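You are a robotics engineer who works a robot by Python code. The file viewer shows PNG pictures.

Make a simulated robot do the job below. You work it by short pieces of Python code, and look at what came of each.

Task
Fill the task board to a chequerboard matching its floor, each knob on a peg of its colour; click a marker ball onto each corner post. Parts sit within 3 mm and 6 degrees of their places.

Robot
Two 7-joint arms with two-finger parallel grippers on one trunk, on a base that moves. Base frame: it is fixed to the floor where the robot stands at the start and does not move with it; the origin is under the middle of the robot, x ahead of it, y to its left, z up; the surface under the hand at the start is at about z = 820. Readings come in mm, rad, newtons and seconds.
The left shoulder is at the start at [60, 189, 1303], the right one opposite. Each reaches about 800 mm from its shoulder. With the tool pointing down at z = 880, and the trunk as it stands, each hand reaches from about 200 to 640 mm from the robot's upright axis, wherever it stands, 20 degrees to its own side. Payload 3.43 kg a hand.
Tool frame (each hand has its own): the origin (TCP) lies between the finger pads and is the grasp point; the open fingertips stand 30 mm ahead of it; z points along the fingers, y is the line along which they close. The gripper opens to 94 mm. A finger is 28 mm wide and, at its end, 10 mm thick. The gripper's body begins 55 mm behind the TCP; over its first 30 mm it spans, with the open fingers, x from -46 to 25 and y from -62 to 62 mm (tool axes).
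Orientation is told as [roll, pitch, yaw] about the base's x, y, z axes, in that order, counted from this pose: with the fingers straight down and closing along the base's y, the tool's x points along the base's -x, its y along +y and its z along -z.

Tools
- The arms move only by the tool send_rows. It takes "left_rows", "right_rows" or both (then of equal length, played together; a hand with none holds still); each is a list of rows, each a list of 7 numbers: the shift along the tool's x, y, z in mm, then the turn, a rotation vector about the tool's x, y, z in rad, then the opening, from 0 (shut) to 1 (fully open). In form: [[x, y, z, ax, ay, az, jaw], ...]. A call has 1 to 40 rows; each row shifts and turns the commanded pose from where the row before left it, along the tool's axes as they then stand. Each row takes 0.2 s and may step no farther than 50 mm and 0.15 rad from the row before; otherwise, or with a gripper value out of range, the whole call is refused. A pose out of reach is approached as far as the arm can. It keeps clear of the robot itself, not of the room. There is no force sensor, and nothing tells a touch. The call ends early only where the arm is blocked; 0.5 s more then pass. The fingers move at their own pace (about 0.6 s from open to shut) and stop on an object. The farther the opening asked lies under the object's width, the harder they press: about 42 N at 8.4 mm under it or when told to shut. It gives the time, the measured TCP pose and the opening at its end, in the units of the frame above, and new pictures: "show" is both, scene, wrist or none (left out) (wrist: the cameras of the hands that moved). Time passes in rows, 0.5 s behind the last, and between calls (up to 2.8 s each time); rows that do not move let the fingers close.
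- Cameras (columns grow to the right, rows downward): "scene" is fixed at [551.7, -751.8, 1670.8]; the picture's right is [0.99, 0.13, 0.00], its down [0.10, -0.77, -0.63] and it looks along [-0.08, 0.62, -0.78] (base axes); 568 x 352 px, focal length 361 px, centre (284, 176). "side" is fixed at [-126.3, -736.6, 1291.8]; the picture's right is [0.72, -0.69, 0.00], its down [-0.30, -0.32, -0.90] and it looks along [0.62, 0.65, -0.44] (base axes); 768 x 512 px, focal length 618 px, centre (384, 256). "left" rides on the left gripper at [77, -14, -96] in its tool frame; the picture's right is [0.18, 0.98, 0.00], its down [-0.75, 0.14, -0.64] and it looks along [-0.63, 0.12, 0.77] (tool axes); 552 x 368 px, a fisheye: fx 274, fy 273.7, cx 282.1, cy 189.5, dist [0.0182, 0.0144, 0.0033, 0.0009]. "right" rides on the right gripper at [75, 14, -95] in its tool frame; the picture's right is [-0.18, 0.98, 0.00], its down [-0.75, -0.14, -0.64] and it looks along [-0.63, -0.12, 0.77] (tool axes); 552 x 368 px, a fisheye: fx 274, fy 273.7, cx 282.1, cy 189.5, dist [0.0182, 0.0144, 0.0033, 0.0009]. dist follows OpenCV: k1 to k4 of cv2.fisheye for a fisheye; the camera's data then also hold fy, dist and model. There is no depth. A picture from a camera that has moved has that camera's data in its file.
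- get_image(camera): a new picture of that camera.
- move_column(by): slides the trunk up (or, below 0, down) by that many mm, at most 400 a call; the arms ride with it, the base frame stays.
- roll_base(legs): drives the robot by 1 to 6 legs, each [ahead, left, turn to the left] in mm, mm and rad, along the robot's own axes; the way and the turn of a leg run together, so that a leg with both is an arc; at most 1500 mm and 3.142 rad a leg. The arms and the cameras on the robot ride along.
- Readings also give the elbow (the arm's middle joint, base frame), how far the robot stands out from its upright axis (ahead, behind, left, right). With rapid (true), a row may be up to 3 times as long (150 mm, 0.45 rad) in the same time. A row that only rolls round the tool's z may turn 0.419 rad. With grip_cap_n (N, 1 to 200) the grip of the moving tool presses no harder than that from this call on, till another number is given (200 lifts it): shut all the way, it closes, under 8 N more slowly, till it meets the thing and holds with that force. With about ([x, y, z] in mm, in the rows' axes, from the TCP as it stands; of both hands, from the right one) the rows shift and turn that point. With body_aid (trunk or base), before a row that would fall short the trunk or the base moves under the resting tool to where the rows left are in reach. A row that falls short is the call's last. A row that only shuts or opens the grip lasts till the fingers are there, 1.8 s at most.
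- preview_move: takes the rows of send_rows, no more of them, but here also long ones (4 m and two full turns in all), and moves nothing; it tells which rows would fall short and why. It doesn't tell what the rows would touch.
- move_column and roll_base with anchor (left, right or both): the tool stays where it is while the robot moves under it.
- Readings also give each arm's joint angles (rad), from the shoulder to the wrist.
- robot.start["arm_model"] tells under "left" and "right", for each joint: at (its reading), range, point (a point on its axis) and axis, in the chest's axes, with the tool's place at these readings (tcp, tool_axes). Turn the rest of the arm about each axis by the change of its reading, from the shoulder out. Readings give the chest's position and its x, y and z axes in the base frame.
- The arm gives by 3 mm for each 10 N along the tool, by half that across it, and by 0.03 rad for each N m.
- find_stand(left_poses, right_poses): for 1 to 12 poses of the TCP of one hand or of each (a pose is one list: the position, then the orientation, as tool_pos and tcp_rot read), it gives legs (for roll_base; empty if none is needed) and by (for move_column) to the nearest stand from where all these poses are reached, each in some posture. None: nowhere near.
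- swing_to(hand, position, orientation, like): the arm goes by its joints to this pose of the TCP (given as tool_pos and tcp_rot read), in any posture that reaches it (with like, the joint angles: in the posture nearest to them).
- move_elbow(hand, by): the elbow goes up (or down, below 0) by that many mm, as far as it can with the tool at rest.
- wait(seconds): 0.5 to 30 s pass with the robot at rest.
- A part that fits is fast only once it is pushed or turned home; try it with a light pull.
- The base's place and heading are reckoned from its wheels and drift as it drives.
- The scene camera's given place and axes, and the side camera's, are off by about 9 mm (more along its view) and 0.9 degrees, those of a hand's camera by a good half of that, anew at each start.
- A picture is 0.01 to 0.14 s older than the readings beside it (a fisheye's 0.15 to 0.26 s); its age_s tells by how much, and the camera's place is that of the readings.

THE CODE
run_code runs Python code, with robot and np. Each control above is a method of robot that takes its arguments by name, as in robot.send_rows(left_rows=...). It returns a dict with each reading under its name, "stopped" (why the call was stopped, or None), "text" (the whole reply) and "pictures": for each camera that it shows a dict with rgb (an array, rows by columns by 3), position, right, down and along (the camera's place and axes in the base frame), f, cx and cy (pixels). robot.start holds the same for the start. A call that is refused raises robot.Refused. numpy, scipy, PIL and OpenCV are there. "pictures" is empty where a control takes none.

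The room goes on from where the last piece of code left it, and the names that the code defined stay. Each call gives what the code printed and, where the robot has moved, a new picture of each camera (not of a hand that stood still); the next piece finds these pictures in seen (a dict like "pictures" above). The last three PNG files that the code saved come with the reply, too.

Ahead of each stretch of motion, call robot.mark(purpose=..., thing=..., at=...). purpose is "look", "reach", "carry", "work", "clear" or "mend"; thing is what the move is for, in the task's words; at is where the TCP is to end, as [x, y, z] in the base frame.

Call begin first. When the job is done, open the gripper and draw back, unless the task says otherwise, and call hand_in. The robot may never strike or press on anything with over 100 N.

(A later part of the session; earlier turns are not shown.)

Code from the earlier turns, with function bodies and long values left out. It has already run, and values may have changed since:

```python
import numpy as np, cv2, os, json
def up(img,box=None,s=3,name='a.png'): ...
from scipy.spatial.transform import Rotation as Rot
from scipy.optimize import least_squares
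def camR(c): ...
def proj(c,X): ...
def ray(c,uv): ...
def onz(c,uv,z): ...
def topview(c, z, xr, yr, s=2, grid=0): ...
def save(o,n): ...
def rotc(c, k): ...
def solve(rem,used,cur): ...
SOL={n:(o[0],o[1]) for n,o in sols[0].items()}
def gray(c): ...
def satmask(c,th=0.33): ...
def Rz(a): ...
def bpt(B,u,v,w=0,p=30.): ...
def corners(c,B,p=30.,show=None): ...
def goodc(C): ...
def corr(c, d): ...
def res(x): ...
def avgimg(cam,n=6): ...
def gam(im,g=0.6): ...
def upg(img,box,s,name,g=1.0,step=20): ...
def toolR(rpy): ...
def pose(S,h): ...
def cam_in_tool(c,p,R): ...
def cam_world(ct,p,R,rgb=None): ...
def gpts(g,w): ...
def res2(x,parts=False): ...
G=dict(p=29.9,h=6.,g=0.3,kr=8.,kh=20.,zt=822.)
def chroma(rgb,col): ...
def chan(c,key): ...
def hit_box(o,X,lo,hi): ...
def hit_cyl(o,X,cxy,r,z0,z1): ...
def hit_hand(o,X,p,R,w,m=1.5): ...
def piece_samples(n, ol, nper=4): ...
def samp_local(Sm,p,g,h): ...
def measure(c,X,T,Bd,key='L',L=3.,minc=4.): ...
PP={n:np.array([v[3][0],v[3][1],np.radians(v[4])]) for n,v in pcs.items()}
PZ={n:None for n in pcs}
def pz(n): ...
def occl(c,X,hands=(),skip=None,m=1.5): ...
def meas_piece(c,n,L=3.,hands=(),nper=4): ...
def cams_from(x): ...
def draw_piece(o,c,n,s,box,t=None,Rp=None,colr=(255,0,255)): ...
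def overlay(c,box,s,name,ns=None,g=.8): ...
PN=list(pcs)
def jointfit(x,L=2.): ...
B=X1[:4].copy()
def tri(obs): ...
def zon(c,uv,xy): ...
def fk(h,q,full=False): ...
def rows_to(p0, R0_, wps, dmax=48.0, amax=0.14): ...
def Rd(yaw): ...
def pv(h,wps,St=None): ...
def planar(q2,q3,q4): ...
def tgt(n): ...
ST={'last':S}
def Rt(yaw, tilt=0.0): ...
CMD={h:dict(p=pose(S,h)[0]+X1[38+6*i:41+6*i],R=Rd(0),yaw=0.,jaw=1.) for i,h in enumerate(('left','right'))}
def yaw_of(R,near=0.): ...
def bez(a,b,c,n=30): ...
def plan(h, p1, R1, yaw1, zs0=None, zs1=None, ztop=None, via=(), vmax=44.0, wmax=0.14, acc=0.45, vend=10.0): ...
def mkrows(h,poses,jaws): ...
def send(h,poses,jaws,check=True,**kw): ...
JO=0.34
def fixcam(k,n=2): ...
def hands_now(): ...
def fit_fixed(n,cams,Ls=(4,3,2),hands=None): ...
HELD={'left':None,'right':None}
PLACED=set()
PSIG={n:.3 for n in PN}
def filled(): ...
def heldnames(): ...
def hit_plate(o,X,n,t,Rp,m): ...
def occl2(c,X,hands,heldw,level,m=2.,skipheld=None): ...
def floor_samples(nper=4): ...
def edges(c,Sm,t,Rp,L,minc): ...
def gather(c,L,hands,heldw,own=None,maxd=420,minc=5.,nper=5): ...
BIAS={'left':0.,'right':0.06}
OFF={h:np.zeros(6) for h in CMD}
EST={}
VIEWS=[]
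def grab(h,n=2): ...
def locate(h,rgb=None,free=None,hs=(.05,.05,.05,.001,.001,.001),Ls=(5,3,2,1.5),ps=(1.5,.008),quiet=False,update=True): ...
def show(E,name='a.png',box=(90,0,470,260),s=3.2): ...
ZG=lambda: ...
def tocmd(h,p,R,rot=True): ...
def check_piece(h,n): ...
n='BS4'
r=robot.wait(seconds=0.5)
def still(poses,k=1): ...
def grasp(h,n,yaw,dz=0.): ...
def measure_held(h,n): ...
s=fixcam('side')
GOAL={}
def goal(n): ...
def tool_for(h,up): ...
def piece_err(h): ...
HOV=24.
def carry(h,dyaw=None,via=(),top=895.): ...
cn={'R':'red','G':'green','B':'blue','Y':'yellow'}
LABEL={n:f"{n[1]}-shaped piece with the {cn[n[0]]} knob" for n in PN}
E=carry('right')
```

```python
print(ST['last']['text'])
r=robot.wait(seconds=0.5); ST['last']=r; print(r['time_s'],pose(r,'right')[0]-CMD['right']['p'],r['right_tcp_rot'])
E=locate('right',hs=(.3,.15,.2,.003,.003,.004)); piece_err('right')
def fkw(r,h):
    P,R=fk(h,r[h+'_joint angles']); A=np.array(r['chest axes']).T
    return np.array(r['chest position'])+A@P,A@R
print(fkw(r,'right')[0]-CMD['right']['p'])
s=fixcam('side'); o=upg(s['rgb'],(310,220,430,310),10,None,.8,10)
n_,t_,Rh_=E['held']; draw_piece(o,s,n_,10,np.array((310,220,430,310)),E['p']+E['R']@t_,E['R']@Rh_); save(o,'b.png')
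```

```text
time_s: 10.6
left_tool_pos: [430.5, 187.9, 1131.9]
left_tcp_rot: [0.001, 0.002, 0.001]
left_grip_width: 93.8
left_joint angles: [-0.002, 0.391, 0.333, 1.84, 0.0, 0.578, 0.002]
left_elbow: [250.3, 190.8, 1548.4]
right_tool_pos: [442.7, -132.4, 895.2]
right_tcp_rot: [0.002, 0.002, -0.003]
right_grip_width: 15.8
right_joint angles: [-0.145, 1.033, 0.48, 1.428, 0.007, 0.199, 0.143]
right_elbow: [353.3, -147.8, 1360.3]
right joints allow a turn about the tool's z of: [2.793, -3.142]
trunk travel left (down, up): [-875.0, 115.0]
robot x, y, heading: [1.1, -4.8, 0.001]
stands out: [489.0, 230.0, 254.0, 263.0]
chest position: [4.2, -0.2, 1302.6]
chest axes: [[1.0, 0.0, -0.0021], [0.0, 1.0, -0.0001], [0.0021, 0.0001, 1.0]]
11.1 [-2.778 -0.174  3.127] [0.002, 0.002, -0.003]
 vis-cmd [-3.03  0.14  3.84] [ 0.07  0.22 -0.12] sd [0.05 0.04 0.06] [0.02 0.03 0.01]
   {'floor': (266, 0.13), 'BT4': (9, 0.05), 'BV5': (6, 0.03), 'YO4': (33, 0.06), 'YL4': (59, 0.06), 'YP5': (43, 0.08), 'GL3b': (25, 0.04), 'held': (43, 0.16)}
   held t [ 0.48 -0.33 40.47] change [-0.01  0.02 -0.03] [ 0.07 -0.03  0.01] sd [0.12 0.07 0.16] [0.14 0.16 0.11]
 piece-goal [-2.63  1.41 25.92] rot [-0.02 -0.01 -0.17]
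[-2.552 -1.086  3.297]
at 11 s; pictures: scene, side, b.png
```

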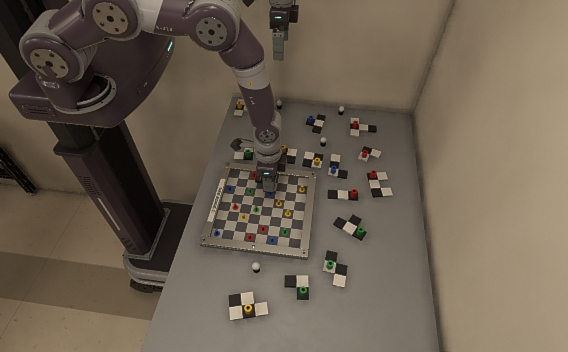

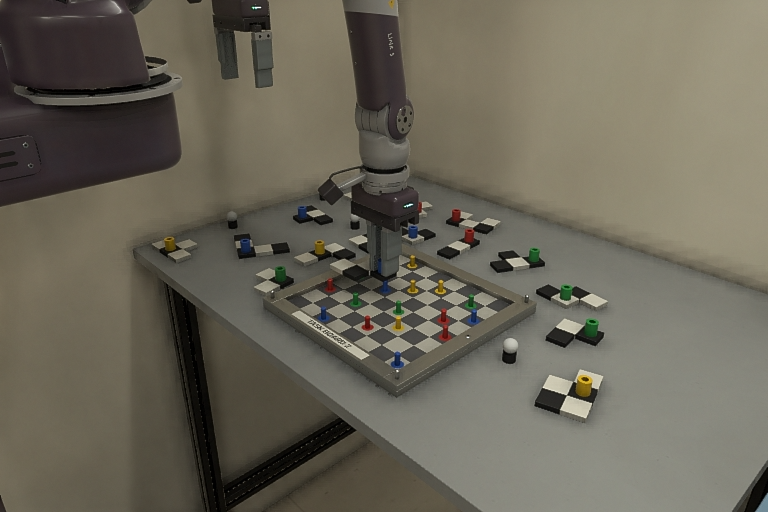

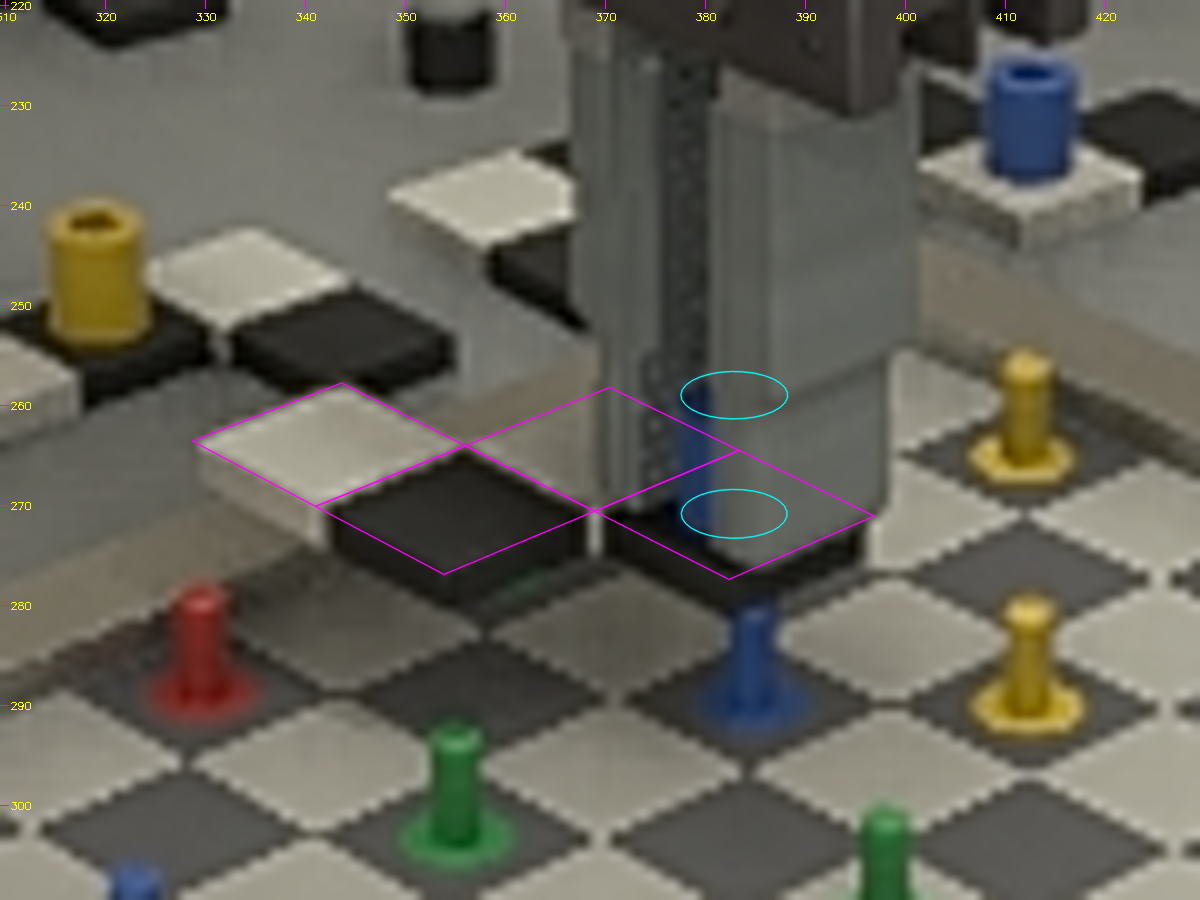

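```python
c=E['cam']
upg(c['rgb'],(125,5,285,135),8,'b.png',.8,10)
for (r_,q_),uv in(((5,2),(253,49)),((6,4),(141,30)),((5,5),(119.6,89)),((4,4),(174,117.5))):
    print(zon(c,uv,bpt(B,3.5-r_,3.5-q_,0,G['p']))-B[2],end=' ')
def settle(): ST['last']=robot.wait(seconds=0.5)
def down(h,up,vmax=14.,meas=True,hs=(.2,.1,.15,.002,.002,.003),zs=None):
    pw,Rw=tool_for(h,up); p,R=tocmd(h,pw,Rw); y=yaw_of(R,CMD[h]['yaw'])
    zs1=None if zs is None else p[2]+zs-up
    send(h,plan(h,p,R,y,zs1=zs1,vmax=vmax),0.)
    if meas:
        settle(); E=locate(h,hs=hs,ps=(1,.005),Ls=(3,2,1.5)); piece_err(h); return E
E=down('right',21.5)
```

```text
10.594455018103076 14.785499637724115 14.039437459029955 13.511085991006098 [right 2 rows t=12.3] stopped=None meas-cmd [-1.8 -1.5  1.6] [ 0.14  0.14 -0.23] w 15.8 chest z 1302.6
 vis-cmd [-2.88 -0.04  2.66] [ 0.05  0.21 -0.28] sd [0.05 0.04 0.05] [0.02 0.03 0.02]
   {'floor': (260, 0.15), 'BT4': (6, 0.03), 'YO4': (33, 0.06), 'YL4': (60, 0.08), 'YP5': (39, 0.09), 'GL3b': (24, 0.04), 'held': (45, 0.13)}
   held t [ 0.48 -0.35 40.49] change [ 0.   -0.03  0.02] [ 0.04 -0.01  0.05] sd [0.09 0.05 0.12] [0.1  0.11 0.09]
 piece-goal [ 0.15 -0.22 20.3 ] rot [-0.06 -0.03 -0.22]
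at 13 s; pictures: scene, right, side, b.png
```

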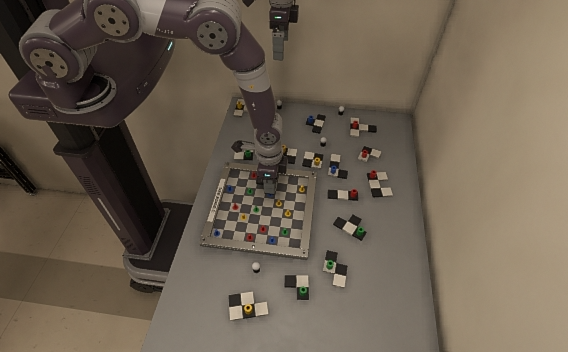

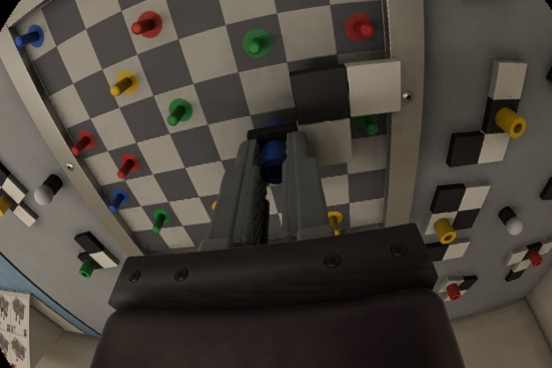

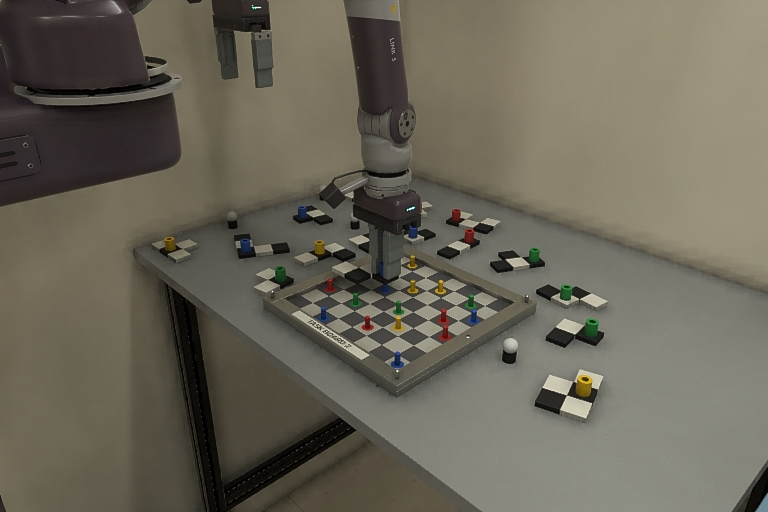

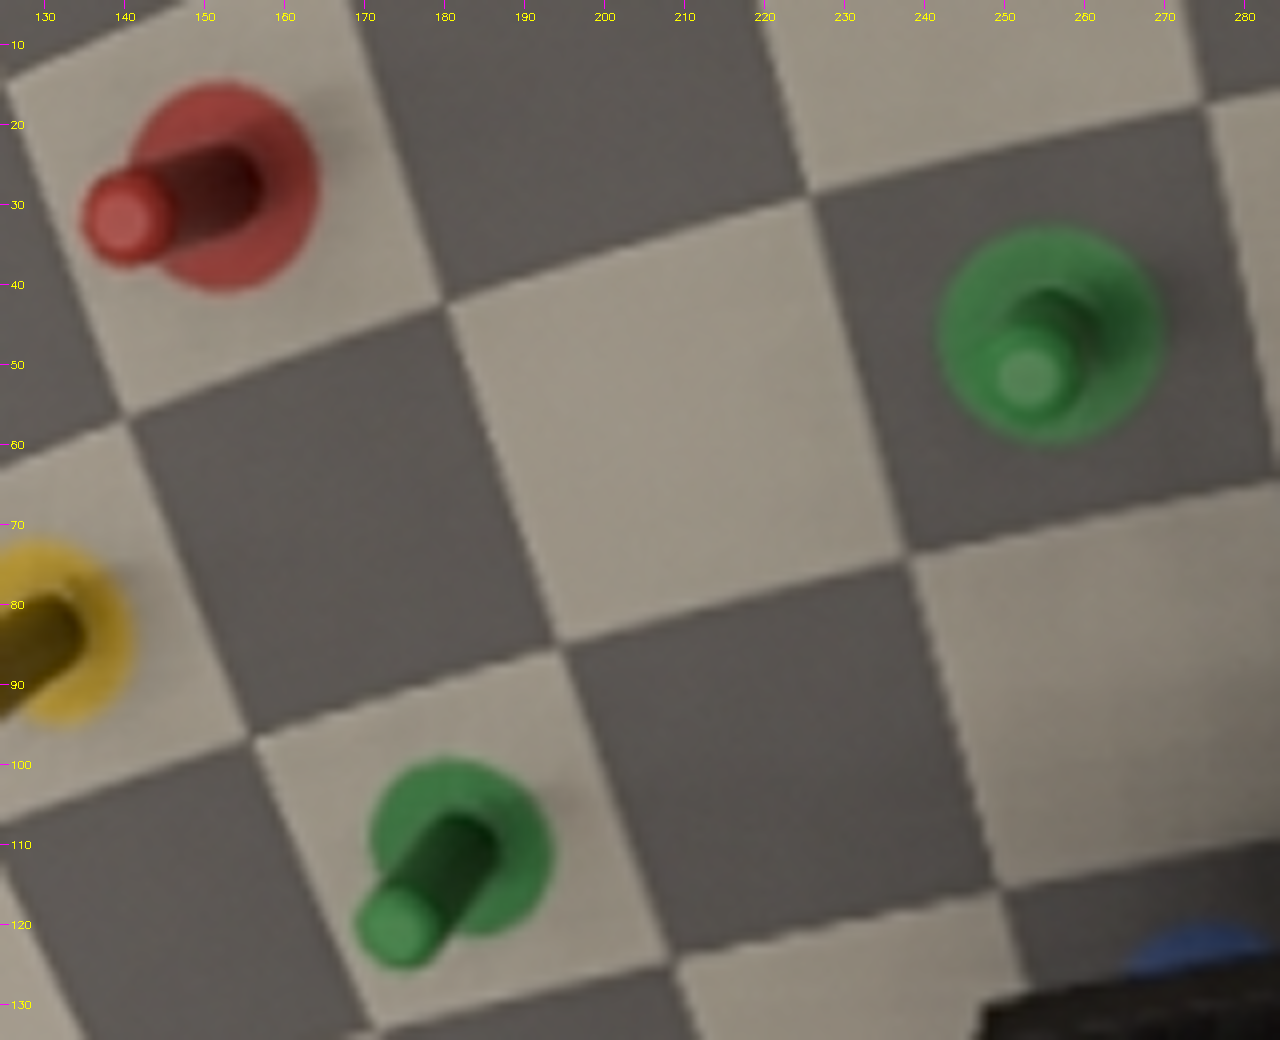

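```python
c=VIEWS[-2]['cam']
for (r_,q_),uv in(((5,2),(253,51.7)),((6,4),(139.5,31.7)),((4,4),(174.5,120.7))):
    print(zon(c,uv,bpt(B,3.5-r_,3.5-q_,0,G['p']))-B[2],end=' ')
E=down('right',0.2,zs=18); show(E);
```

```text
17.22163080821349 17.1153156349543 16.182308048925847 [right 4 rows t=13.8] stopped=None meas-cmd [-1.3 -0.4  1.5] [ 0.08 -0.    0.07] w 15.8 chest z 1302.7
 vis-cmd [-2.11  0.03  2.43] [-0.    0.24 -0.01] sd [0.04 0.04 0.05] [0.02 0.03 0.02]
   {'floor': (238, 0.16), 'YO4': (27, 0.07), 'YL4': (60, 0.06), 'YP5': (24, 0.09), 'GL3b': (22, 0.06), 'held': (45, 0.09)}
   held t [ 0.47 -0.34 40.5 ] change [-0.01  0.02  0.  ] [ 0.04 -0.01  0.05] sd [0.09 0.05 0.12] [0.1  0.11 0.09]
 piece-goal [ 0.76  0.04 -0.02] rot [-0.09  0.02  0.22]
at 14 s; pictures: scene, right, side, a.png
```

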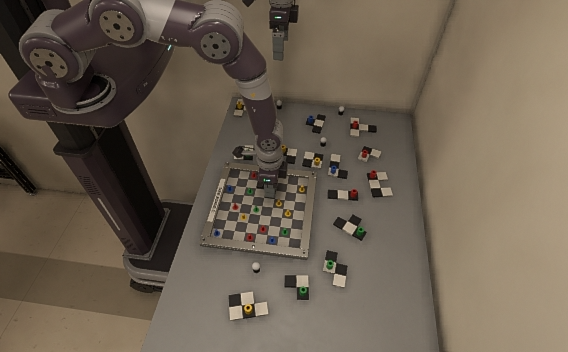

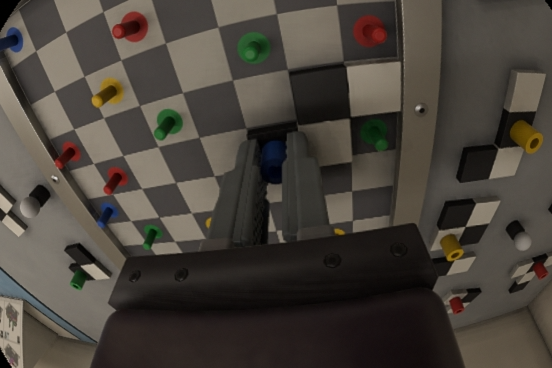

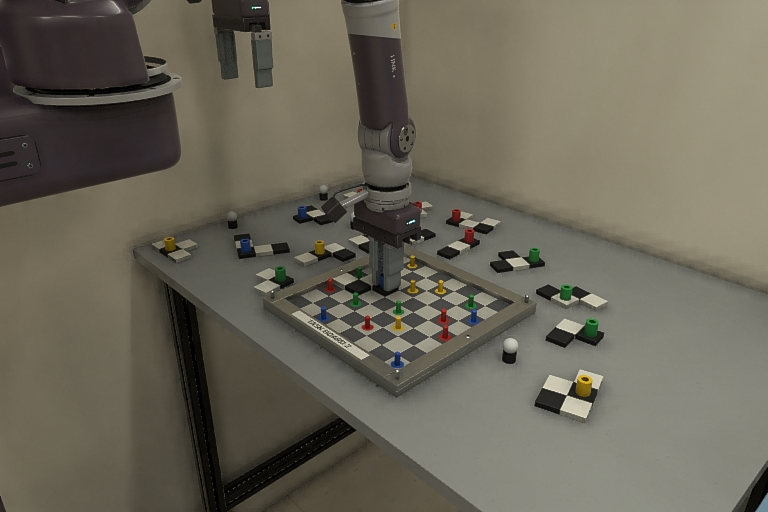

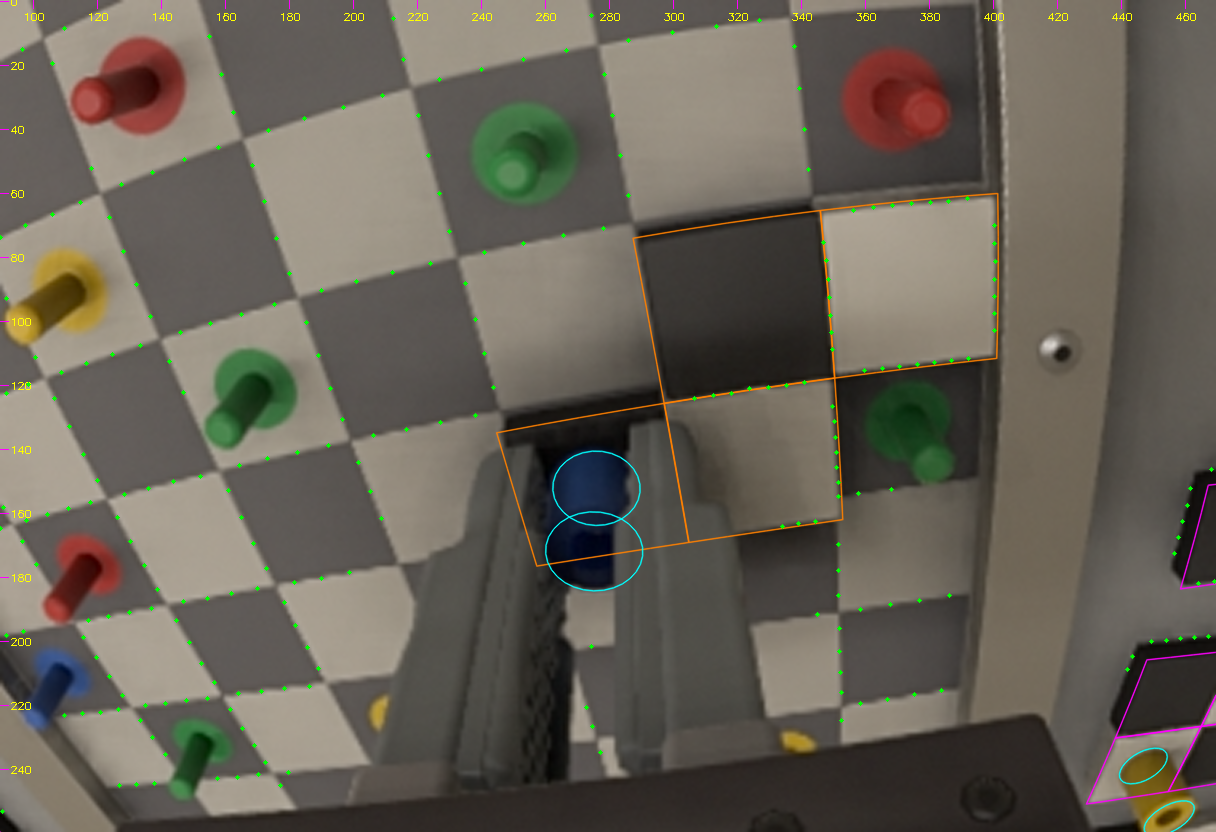

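```python
E=down('right',0.1)
```

```text
[right 1 rows t=14.7] stopped=None meas-cmd [-0.6 -0.3  1.4] [-0.01  0.02  0.29] w 15.8 chest z 1302.6
 vis-cmd [-1.57  0.15  2.3 ] [-0.08  0.24  0.2 ] sd [0.04 0.04 0.05] [0.02 0.03 0.02]
   {'floor': (240, 0.15), 'YO4': (27, 0.07), 'YL4': (60, 0.07), 'YP5': (24, 0.1), 'GL3b': (22, 0.05), 'held': (45, 0.1)}
   held t [ 0.48 -0.33 40.5 ] change [0.01 0.   0.  ] [ 0.03 -0.01  0.03] sd [0.09 0.05 0.12] [0.1  0.11 0.09]
 piece-goal [ 0.54  0.07 -0.03] rot [-0.11 -0.02  0.19]
at 15 s; pictures: scene, side
```

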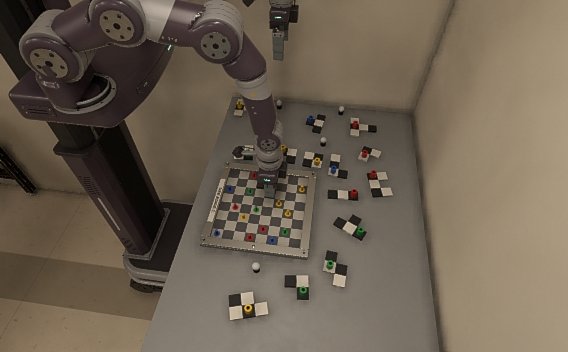

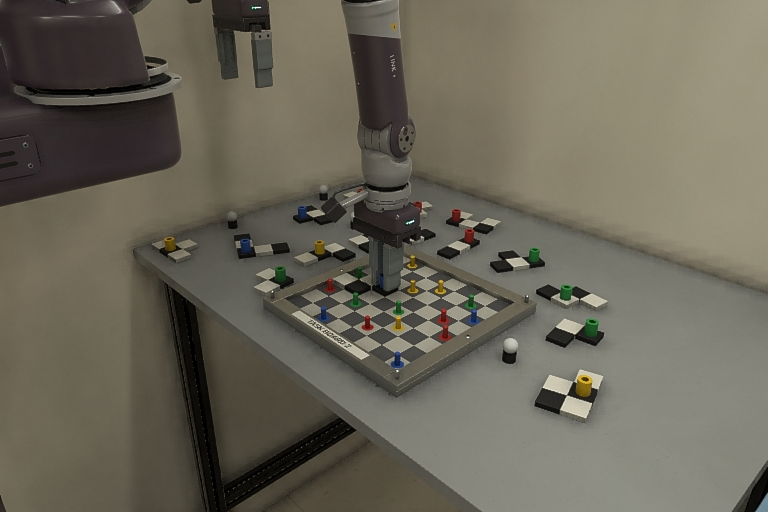

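```python
def corner_err(n):
    t,Rg=goal(n); t=t-np.r_[GOAL.get(n,np.zeros(3))[:2],0]; q=PP[n]; k=SOL[n][1]
    a=(q[2]-B[3]-k*np.pi/2+np.pi)%(2*np.pi)-np.pi
    return (q[:2]-t[:2]).round(2),round(float(np.degrees(a)),2)
def release(h,rise=32.):
    H=HELD[h]; n=H['n']; E=EST[h]; tw=E['p']+E['R']@H['t']; Rw=E['R']@H['R']
    c=CMD[h]; p1=c['p']+[0,0,rise]
    robot.mark(purpose='clear',thing=LABEL[n],at=[float(v) for v in p1+OFF[h][:3]])
    ps=[(c['p'],c['R'])]+plan(h,p1,c['R'],c['yaw'],vmax=25)
    send(h,ps,JO)
    PP[n]=np.r_[tw[:2],np.arctan2(Rw[1,0],Rw[0,0])]; PZ[n]=B[2]; PLACED.add(n); HELD[h]=None; PSIG[n]=.12
    settle(); E=locate(h,free={n:.4},ps=(1.5,.006),Ls=(4,2.5,1.5)); print(' placed',n,corner_err(n)); return E
E=release('right'); show(E)
def fs(p,y): return [float(p[0]),float(p[1]),float(p[2]),0.,0.,float(np.radians(y))]
def two(n,y): t,d=tgt(n); return [fs([*PP[n][:2],860],y),fs([*t[:2],870],y+d)]
print(robot.find_stand(left_poses=two('RT5',-20)+two('RL3',-50)[:1],right_poses=two('GT4',60)+two('RI3',45)+two('RU5',50)[:1])['text'])
print(robot.find_stand(left_poses=two('RT5',-20)+two('RL3',-50),right_poses=two('GT4',60)+two('RI3',45)+two('RU5',50))['text'])
```

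```text
[right 5 rows t=16.8] stopped=None meas-cmd [-1.8 -0.4  0.5] [-0.01  0.02  0.29] w 31.7 chest z 1302.6
 vis-cmd [-2.58  0.44  2.16] [-0.1   0.28  0.21] sd [0.06 0.05 0.06] [0.02 0.04 0.02]
   {'floor': (240, 0.14), 'BT4': (12, 0.07), 'BV5': (8, 0.04), 'BS4': (49, 0.21), 'YO4': (40, 0.04), 'YL4': (60, 0.07), 'YP5': (46, 0.08), 'GL3b': (30, 0.05)}
   moved BS4 [-0.62 -0.04] -0.23
 placed BS4 (array([-0.08,  0.03]), -0.05)
legs: [[225.0, 0.0, 0.0], [0.0, 0.0, -0.262]]
by: -100.0
legs: None
by: None
at 17 s; pictures: scene, right, side, a.png
```

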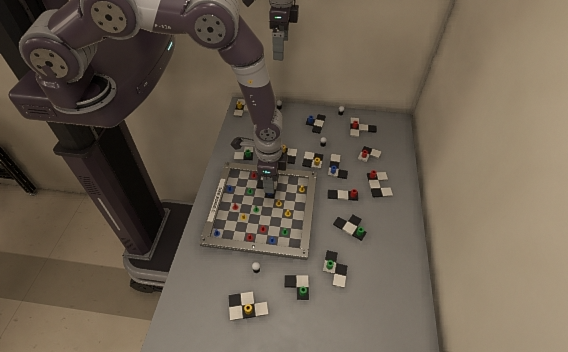

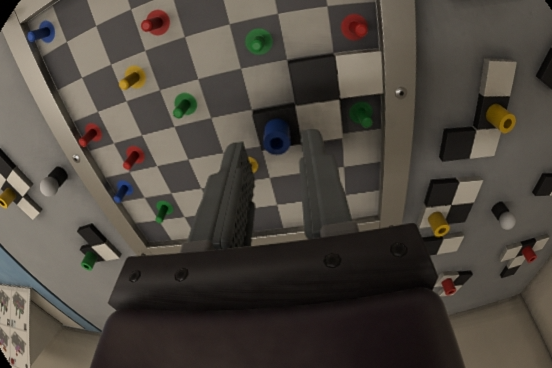

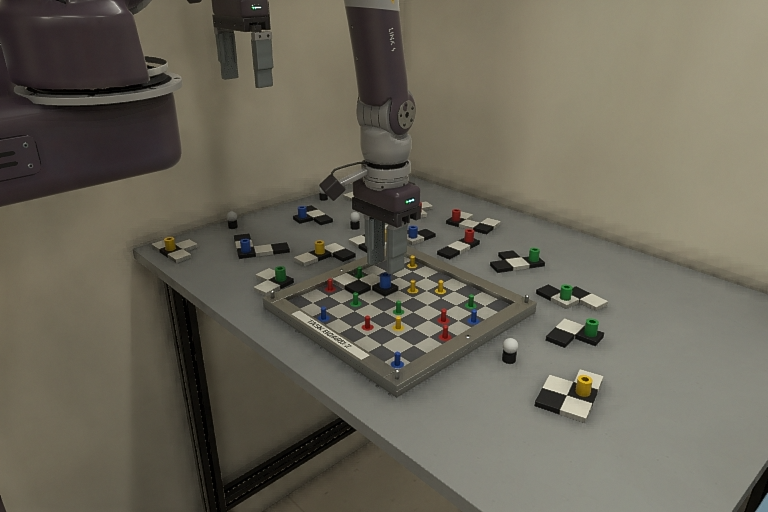

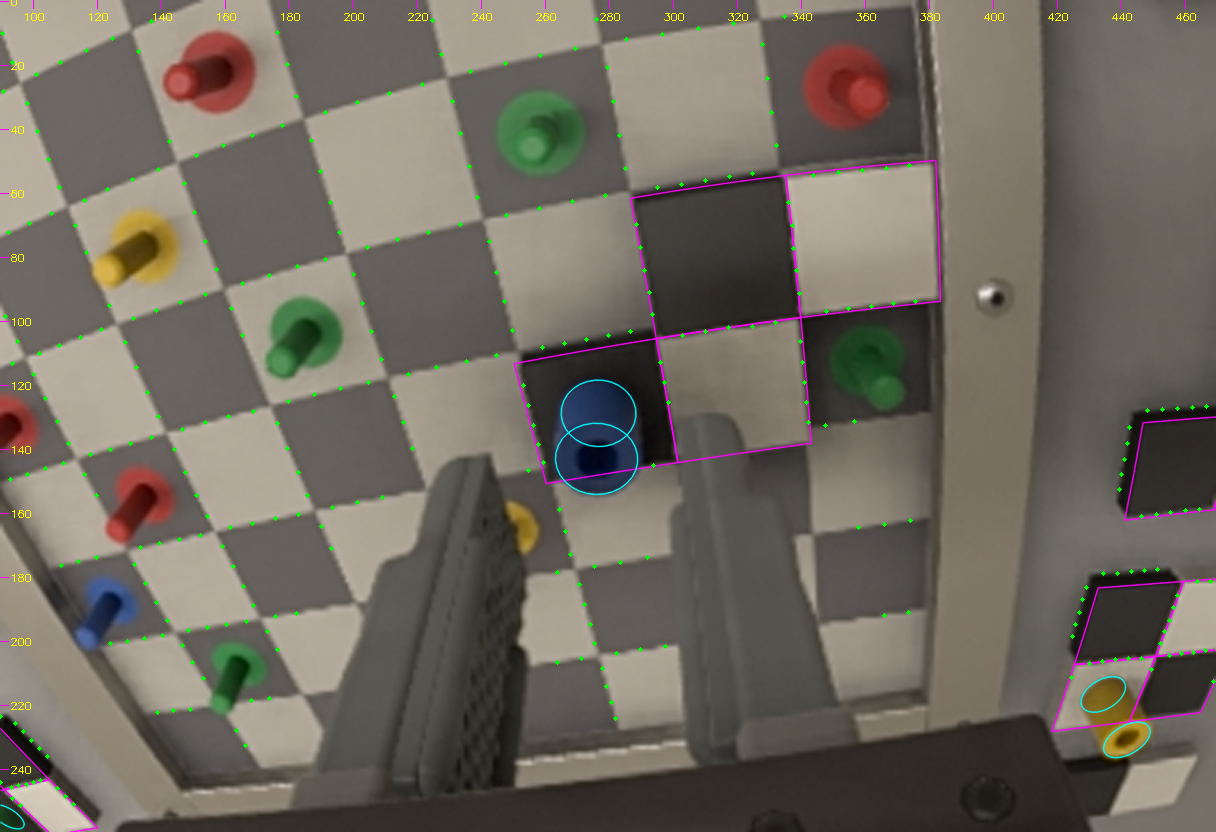

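```python
def refine(Vs,intr=False):
    keys=[]
    for E in Vs:
        for n in E['PP']:
            k=(n,n in PLACED and abs(E['PP'][n][0]-PP[n][0])<3 and abs(E['PP'][n][1]-PP[n][1])<3)
            if k not in [a for a,b in keys]: keys.append((k,E['PP'][n]))
    kl=[a for a,b in keys]
    def f(y,parts=False):
        hh,g,zt,b1,b2,df,dcx,dcy=y[:8]; r=[]; P={}
        for i,E in enumerate(Vs):
            c=corr(E['cam'],y[8+6*i:14+6*i]); c['f']=c['f']*(1+df); c['fy']=c['fy']*(1+df); c['cx']=c['cx']+dcx; c['cy']=c['cy']+dcy
            for k,m in E['M'].items():
                if k=='held': continue
                XL=samp_local(m[0],G['p'],g,hh)
                if k=='floor': X=XL@Rz(B[3]).T+B[:3]
                else:
                    pl=k in PLACED and abs(E['PP'][k][0]-PP[k][0])<3 and abs(E['PP'][k][1]-PP[k][1])<3
                    j=8+6*len(Vs)+3*kl.index((k,pl)); q=y[j:j+3]; X=XL@Rz(q[2]).T+np.r_[q[:2],B[2] if pl else zt]
                e=((proj(c,X)-m[1])*m[2]).sum(1)-(b1 if k=='floor' else b2); r.append(e/.2); P[i,k]=(e,m[0][:,9])
        if parts: return P
        for j,(k,q) in enumerate(keys):
            r.append((y[8+6*len(Vs)+3*j:11+6*len(Vs)+3*j]-q)/np.array([.5,.5,.01]))
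        r.append(y[5:8]/(np.array([.01,1,1]) if intr else np.array([1e-5,1e-3,1e-3])))
        return np.concatenate(r)
    y0=np.r_[G['h'],G['g'],G['zt'],0,0,0,0,0,np.zeros(6*len(Vs)),np.ravel([b for a,b in keys])]
    rr=least_squares(f,y0,x_scale='jac',loss='soft_l1',max_nfev=15)
    print('h,g,zt,b1,b2,df,dcx,dcy',rr.x[:8].round(4),'med',np.median(abs(rr.fun)).round(3)*.2)
    for j,(k,q) in enumerate(keys):
        if k[1]: print(k,(rr.x[8+6*len(Vs)+3*j:11+6*len(Vs)+3*j]-q).round(3))
    return rr,f(rr.x,True)
Vs=[VIEWS[i] for i in(0,2,5,7,9)]
print(len(VIEWS))
rr,P=refine(Vs); rr2,P2=refine(Vs,True)
e,k=P[4,'BS4']
for kk in range(5): print(kk,e[k==kk].round(2))
s=fixcam('side'); q=PP['BS4'].copy(); print(fit_fixed('BS4',[s],(1.5,)),PP['BS4']-q); PP['BS4']=q
```

```text
10
h,g,zt,b1,b2,df,dcx,dcy [  6.971   0.557 819.78   -0.05    0.015  -0.     -0.      0.   ] med 0.0664
('BS4', np.True_) [-0.039 -0.    -0.002]
h,g,zt,b1,b2,df,dcx,dcy [  6.973   0.559 819.649  -0.051   0.015   0.     -1.069   0.529] med 0.0644
('BS4', np.True_) [-0.027 -0.024 -0.002]
0 [-0.49 -0.73 -0.2  -0.45 -0.57 -0.09 -0.14 -0.28  0.24 -0.34  0.11  0.04 -0.34]
1 [ 0.4   0.21  0.08  0.05  0.01 -0.01  0.   -0.02  0.04 -0.08]
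2 [-0.51  0.03 -0.07  0.01  0.09  0.16 -0.72 -0.79 -0.66 -0.61 -0.64]
3 [-0.1  -0.16 -0.1  -0.22 -0.27]
4 [-0.36 -0.26 -0.2  -0.22 -0.28 -0.4  -0.37 -0.42 -0.24 -0.3 ]
([67], np.float64(0.08)) [-0.016 -0.127  0.   ]
at 17 s; pictures: none, as the robot has not moved
```

```python
G.update(h=7.,g=.55,zt=819.8); BIAS['right']=0.
HOV=23.
def reach(h,n,yaw,via=(),top=925.,zh=886.):
    robot.mark(purpose='reach',thing=LABEL[n],at=[float(PP[n][0]),float(PP[n][1]),float(ZG())])
    p,R=tocmd(h,np.r_[PP[n][:2],zh],Rt(yaw))
    send(h,plan(h,p,R,yaw,zs1=p[2]+8,ztop=top,via=via),JO); settle()
    E=locate(h,free={n:1.},ps=(3,.008),Ls=(8,5,3,2,1.5))
    if n not in E['M'] or len(E['M'][n][0])<15: show(E); raise RuntimeError('piece not where expected')
    print(' knob in tool',((np.r_[PP[n][:2],G['zt']]-E['p'])@E['R']).round(2)); return E
def grasp(h,n,yaw,dz=0.):
    p,R=tocmd(h,np.r_[PP[n][:2],ZG()+dz],Rt(yaw))
    ps=plan(h,p,R,yaw,zs1=p[2]+8,vmax=25); k=len(ps)
    send(h,still(ps,1),[CMD[h]['jaw']]*k+[0.]); settle()
    w=ST['last'][h+'_grip_width']
    E=measure_held(h,n)
    if not 14<w<17.5: show(E); raise RuntimeError('grip width %.1f'%w)
    return E
def carry(h,dyaw=None,via=(),top=895.):
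    H=HELD[h]; n=H['n']; dyaw=tgt(n)[1] if dyaw is None else dyaw
    pw,Rw=tool_for(h,HOV); zo=H['t'][2]
    robot.mark(purpose='carry',thing=LABEL[n],at=[float(v) for v in tool_for(h,0)[0]])
    p,R=tocmd(h,pw,Rw); y=yaw_of(R,CMD[h]['yaw']+dyaw)
    send(h,plan(h,p,R,y,zs0=848+zo,zs1=863+zo-OFF[h][2],ztop=top+zo,via=via),0.); settle()
    E=locate(h,hs=(.3,.15,.3,.003,.003,.004),ps=(3,.008),Ls=(8,5,3,2,1.5)); piece_err(h); return E
def feas(h,n,yaw,dyaw=None):
    t,d=tgt(n); d=d if dyaw is None else dyaw; c=CMD[h]; o=OFF[h][:3]
    wp=[]; y=c['yaw']; p=c['p']
    for p1,y1 in[(np.r_[PP[n][:2],900]-o,yaw),(np.r_[PP[n][:2],858]-o,yaw),(np.r_[PP[n][:2],935]-o,yaw),(np.r_[t[:2],935]-o,yaw+d),(np.r_[t[:2],868]-o,yaw+d)]:
        k=int(max(1,np.ceil(abs(y1-y)/40),np.ceil(np.linalg.norm(p1-p)/120)))
        wp+=[(p+(p1-p)*(i+1)/k,Rd(y+(y1-y)*(i+1)/k)) for i in range(k)]; p,y=p1,y1
    t=robot.preview_move(**{h+'_rows':mkrows(h,wp,JO)})['text']; print(n,yaw,t); return 'every row is in reach' in t
assert feas('right','YP5',40)
E=reach('right','YP5',40); show(E,'a.png')
E=grasp('right','YP5',40); show(E,'b.png')
E=carry('right'); show(E,'c.png');
```

```text
YP5 40 every row is in reach
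[right 11 rows t=20.6] stopped=None meas-cmd [ 1.1 -1.2  0.1] [ 0.02  0.31 -0.09] w 31.7 chest z 1302.5
 vis-cmd [ 0.57 -0.55  0.84] [-0.24  0.39 -0.12] sd [0.26 0.29 0.23] [0.04 0.09 0.05]
   {'floor': (118, 0.03), 'BS4': (43, 0.06), 'YP5': (55, 0.1)}
   moved YP5 [0.07 0.24] -0.21
 knob in tool [ 1.39  2.94 64.88]
[right 5 rows t=22.8] stopped=None meas-cmd [-1.2 -1.5 -0.6] [0.02 0.08 0.05] w 14.5 chest z 1302.5
 vis-cmd [-0.08 -0.13  1.39] [-0.2   0.17  0.05] sd [0.27 0.39 0.25] [0.04 0.12 0.06]
   {'floor': (86, 0.04), 'BS4': (39, 0.08), 'YP5': (37, 0.08)}
   moved YP5 [-0.25  0.14] -0.04
 held [ 0.01 -0.39 40.55] tilt [-0.19 -0.11]
[right 18 rows t=27.9] stopped=None meas-cmd [-0.5 -3.   0.7] [0.25 0.06 0.11] w 14.5 chest z 1302.8
 vis-cmd [-0.9  -0.6   1.84] [ 0.39  0.22 -0.06] sd [0.05 0.06 0.08] [0.04 0.03 0.02]
   {'floor': (231, 0.1), 'RI3': (45, 0.08), 'BS4': (10, 0.33), 'GT4': (53, 0.08), 'held': (37, 0.13)}
   held t [-0.29 -0.63 40.65] change [-0.29 -0.24  0.1 ] [-0.06  0.12 -0.05] sd [0.12 0.05 0.19] [0.15 0.15 0.11]
 piece-goal [-0.97 -0.41 23.34] rot [ 0.72  0.04 -0.07]
at 28 s; pictures: scene, right, side, a.png, b.png, c.png
```

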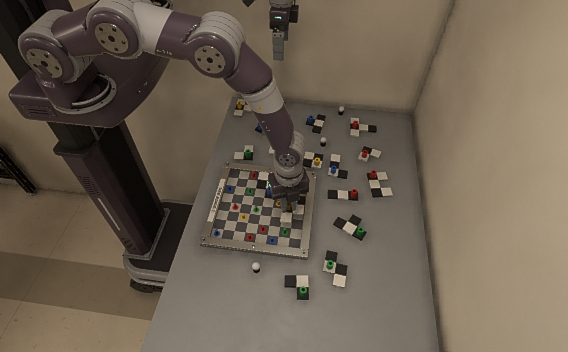

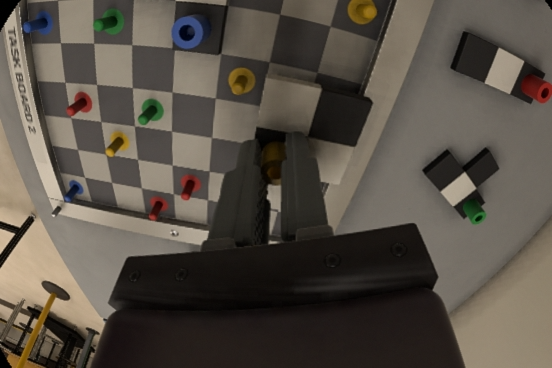

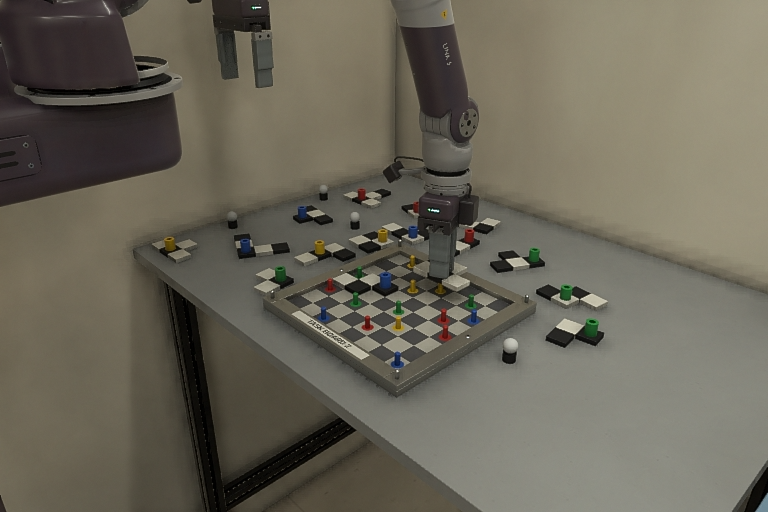

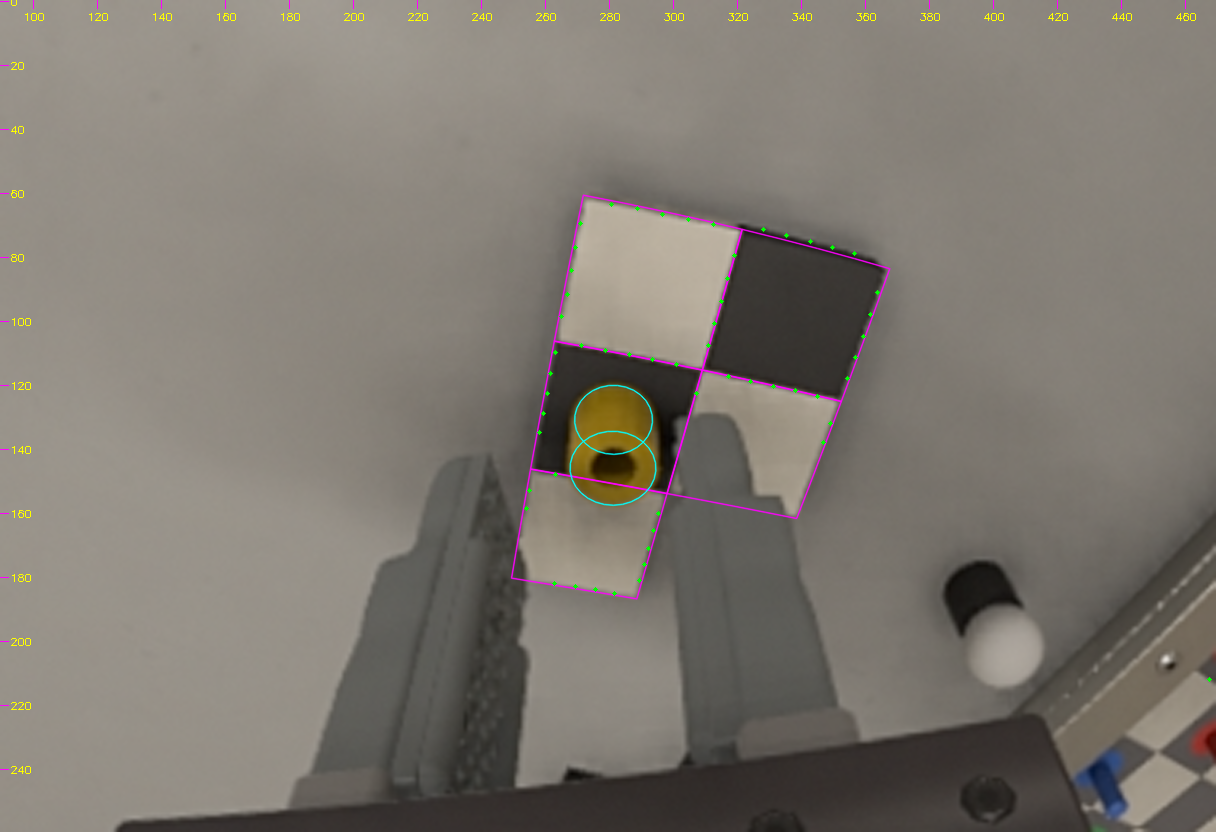

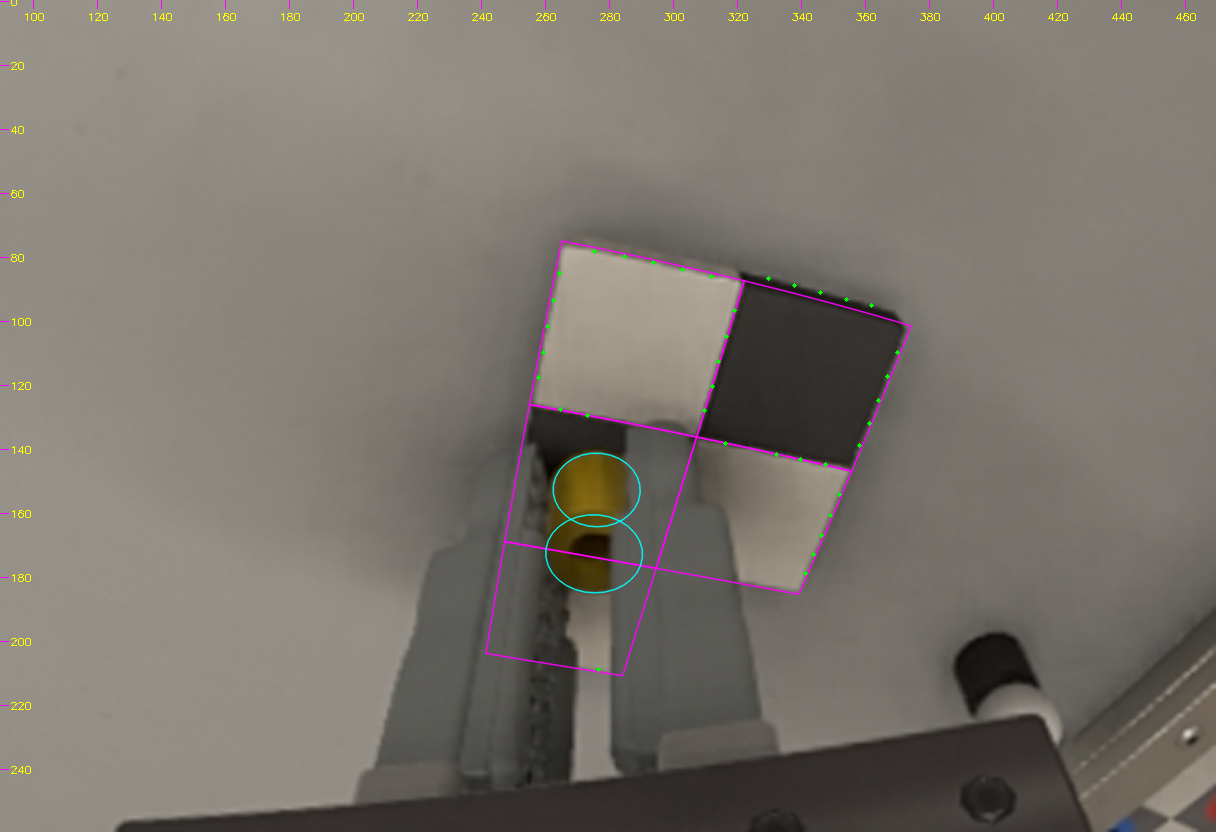

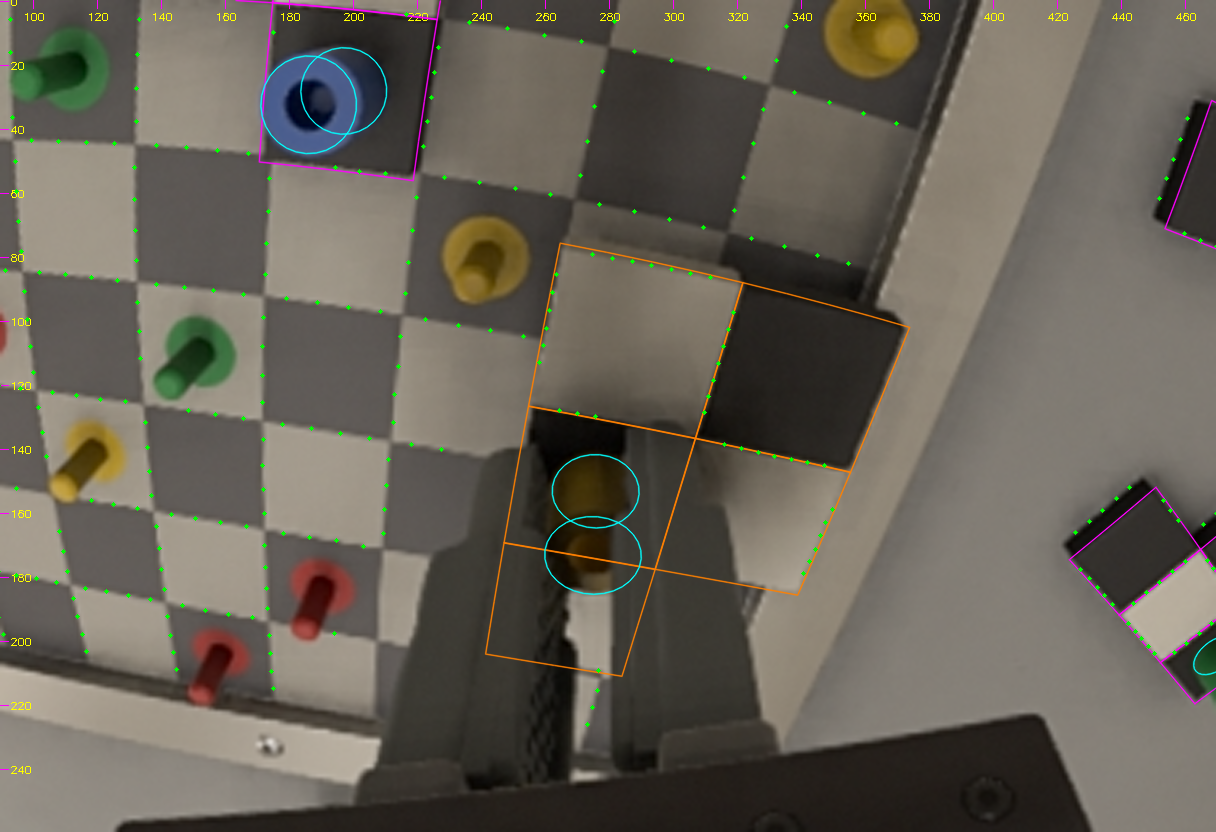

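```python
def handeye(h,Vs,apply=False):
    # vis pose = Wd * meas * Xd
    def f(y):
        r=[]
        for E in Vs:
            pm,Rm=E['meas']; RW=Rot.from_rotvec(y[9:12]).as_matrix(); c0=np.array([430,-180,860.])
            p=c0+RW@(pm+Rm@y[:3]-c0)+y[6:9]; R=RW@Rm@Rot.from_rotvec(y[3:6]).as_matrix()
            r+=[(E['p']-p)/np.hypot(.7,E['sd'][:3]),Rot.from_matrix(E['R']@R.T).as_rotvec()/np.hypot(.0015,E['sd'][3:6])]
        return np.r_[np.concatenate(r),y[:3]/.7,y[3:6]/.004,y[6:9]/2,y[9:12]/np.array([.001,.001,.004])]
    rr=least_squares(f,np.zeros(12),x_scale='jac'); y=rr.x; sd=np.sqrt(np.diag(np.linalg.inv(rr.jac.T@rr.jac)))
    print('X',y[:3].round(2),np.degrees(y[3:6]).round(2),'W',y[6:9].round(2),np.degrees(y[9:]).round(2),'sd',sd[:3].round(2),np.degrees(sd[3:6]).round(2),'rms',np.sqrt(np.mean(rr.fun**2)).round(2))
    return y
y=handeye('right',[VIEWS[i] for i in(0,2,3,5,6,7,9,10,11,12)])
import inspect
_g=gather
def gather(c,L,hands,heldw,own=None,maxd=420,minc=5.,nper=5):
    M=_g(c,L,hands,heldw,None,maxd,minc,nper)
    for n,t,Rp in heldw:
        if n!=own: continue
        Sm=piece_samples(n,(c['position']-t)@Rp,7)
        X=samp_local(Sm,G['p'],G['g'],G['h'])@Rp.T+t; z=np.zeros((len(Sm),1))
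        uv,nn,ok,b=measure(c,X,np.c_[Sm[:,5:7],z]@Rp.T,np.c_[Sm[:,7:9],z]@Rp.T,'L',min(L,2.5),minc)
        ok&=~occl2(c,X,hands,heldw,'top',skipheld=n); k=Sm[:,9]
        ref=np.median(b[ok&(k==0)]) if (ok&(k==0)).sum()>2 else 30
        ok&=(k==0)|(b>.45*ref)
        if t[2]<B[2]+6 and t[2]>G['zt']+4: ok&=(k==0)|(k==1)|(k==3)
        if ok.sum(): M['held']=(Sm[ok],uv[ok],nn[ok])
    return M
E=locate('right',rgb=E['cam']['rgb'],hs=(.3,.15,.3,.003,.003,.004),Ls=(2,1.5)); piece_err('right')
E=down('right',9.5,zs=19)
```

```text
X [ 0.32 -0.02 -0.12] [0.07 0.18 0.26] W [-0.19  0.99  1.02] [-0.02 -0.02  0.2 ] sd [0.4  0.4  0.66] [0.05 0.05 0.07] rms 0.58
 vis-cmd [-0.9  -0.61  1.83] [ 0.4   0.22 -0.07] sd [0.05 0.06 0.08] [0.04 0.03 0.02]
   {'floor': (231, 0.1), 'RI3': (45, 0.08), 'BS4': (10, 0.33), 'GT4': (53, 0.08), 'held': (33, 0.11)}
   held t [-0.2  -0.61 40.56] change [ 0.08  0.02 -0.08] [-0.12  0.02  0.03] sd [0.12 0.07 0.18] [0.15 0.15 0.14]
 piece-goal [-0.98 -0.33 23.43] rot [ 0.79 -0.05 -0.1 ]
[right 4 rows t=29.5] stopped=None meas-cmd [-1.2 -2.   0.9] [ 0.02  0.19 -0.11] w 14.5 chest z 1302.8
 vis-cmd [-0.27 -0.12  2.  ] [ 0.29  0.35 -0.15] sd [0.04 0.05 0.07] [0.04 0.03 0.02]
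   {'floor': (230, 0.09), 'RI3': (42, 0.11), 'BS4': (12, 0.16), 'GT4': (49, 0.08), 'held': (42, 0.16)}
   held t [-0.13 -0.64 40.51] change [ 0.07 -0.03 -0.05] [-0.05  0.01  0.  ] sd [0.08 0.05 0.12] [0.1 0.1 0.1]
 piece-goal [0.49 0.47 9.72] rot [-0.08  0.08 -0.09]
at 30 s; pictures: scene, right, side
```

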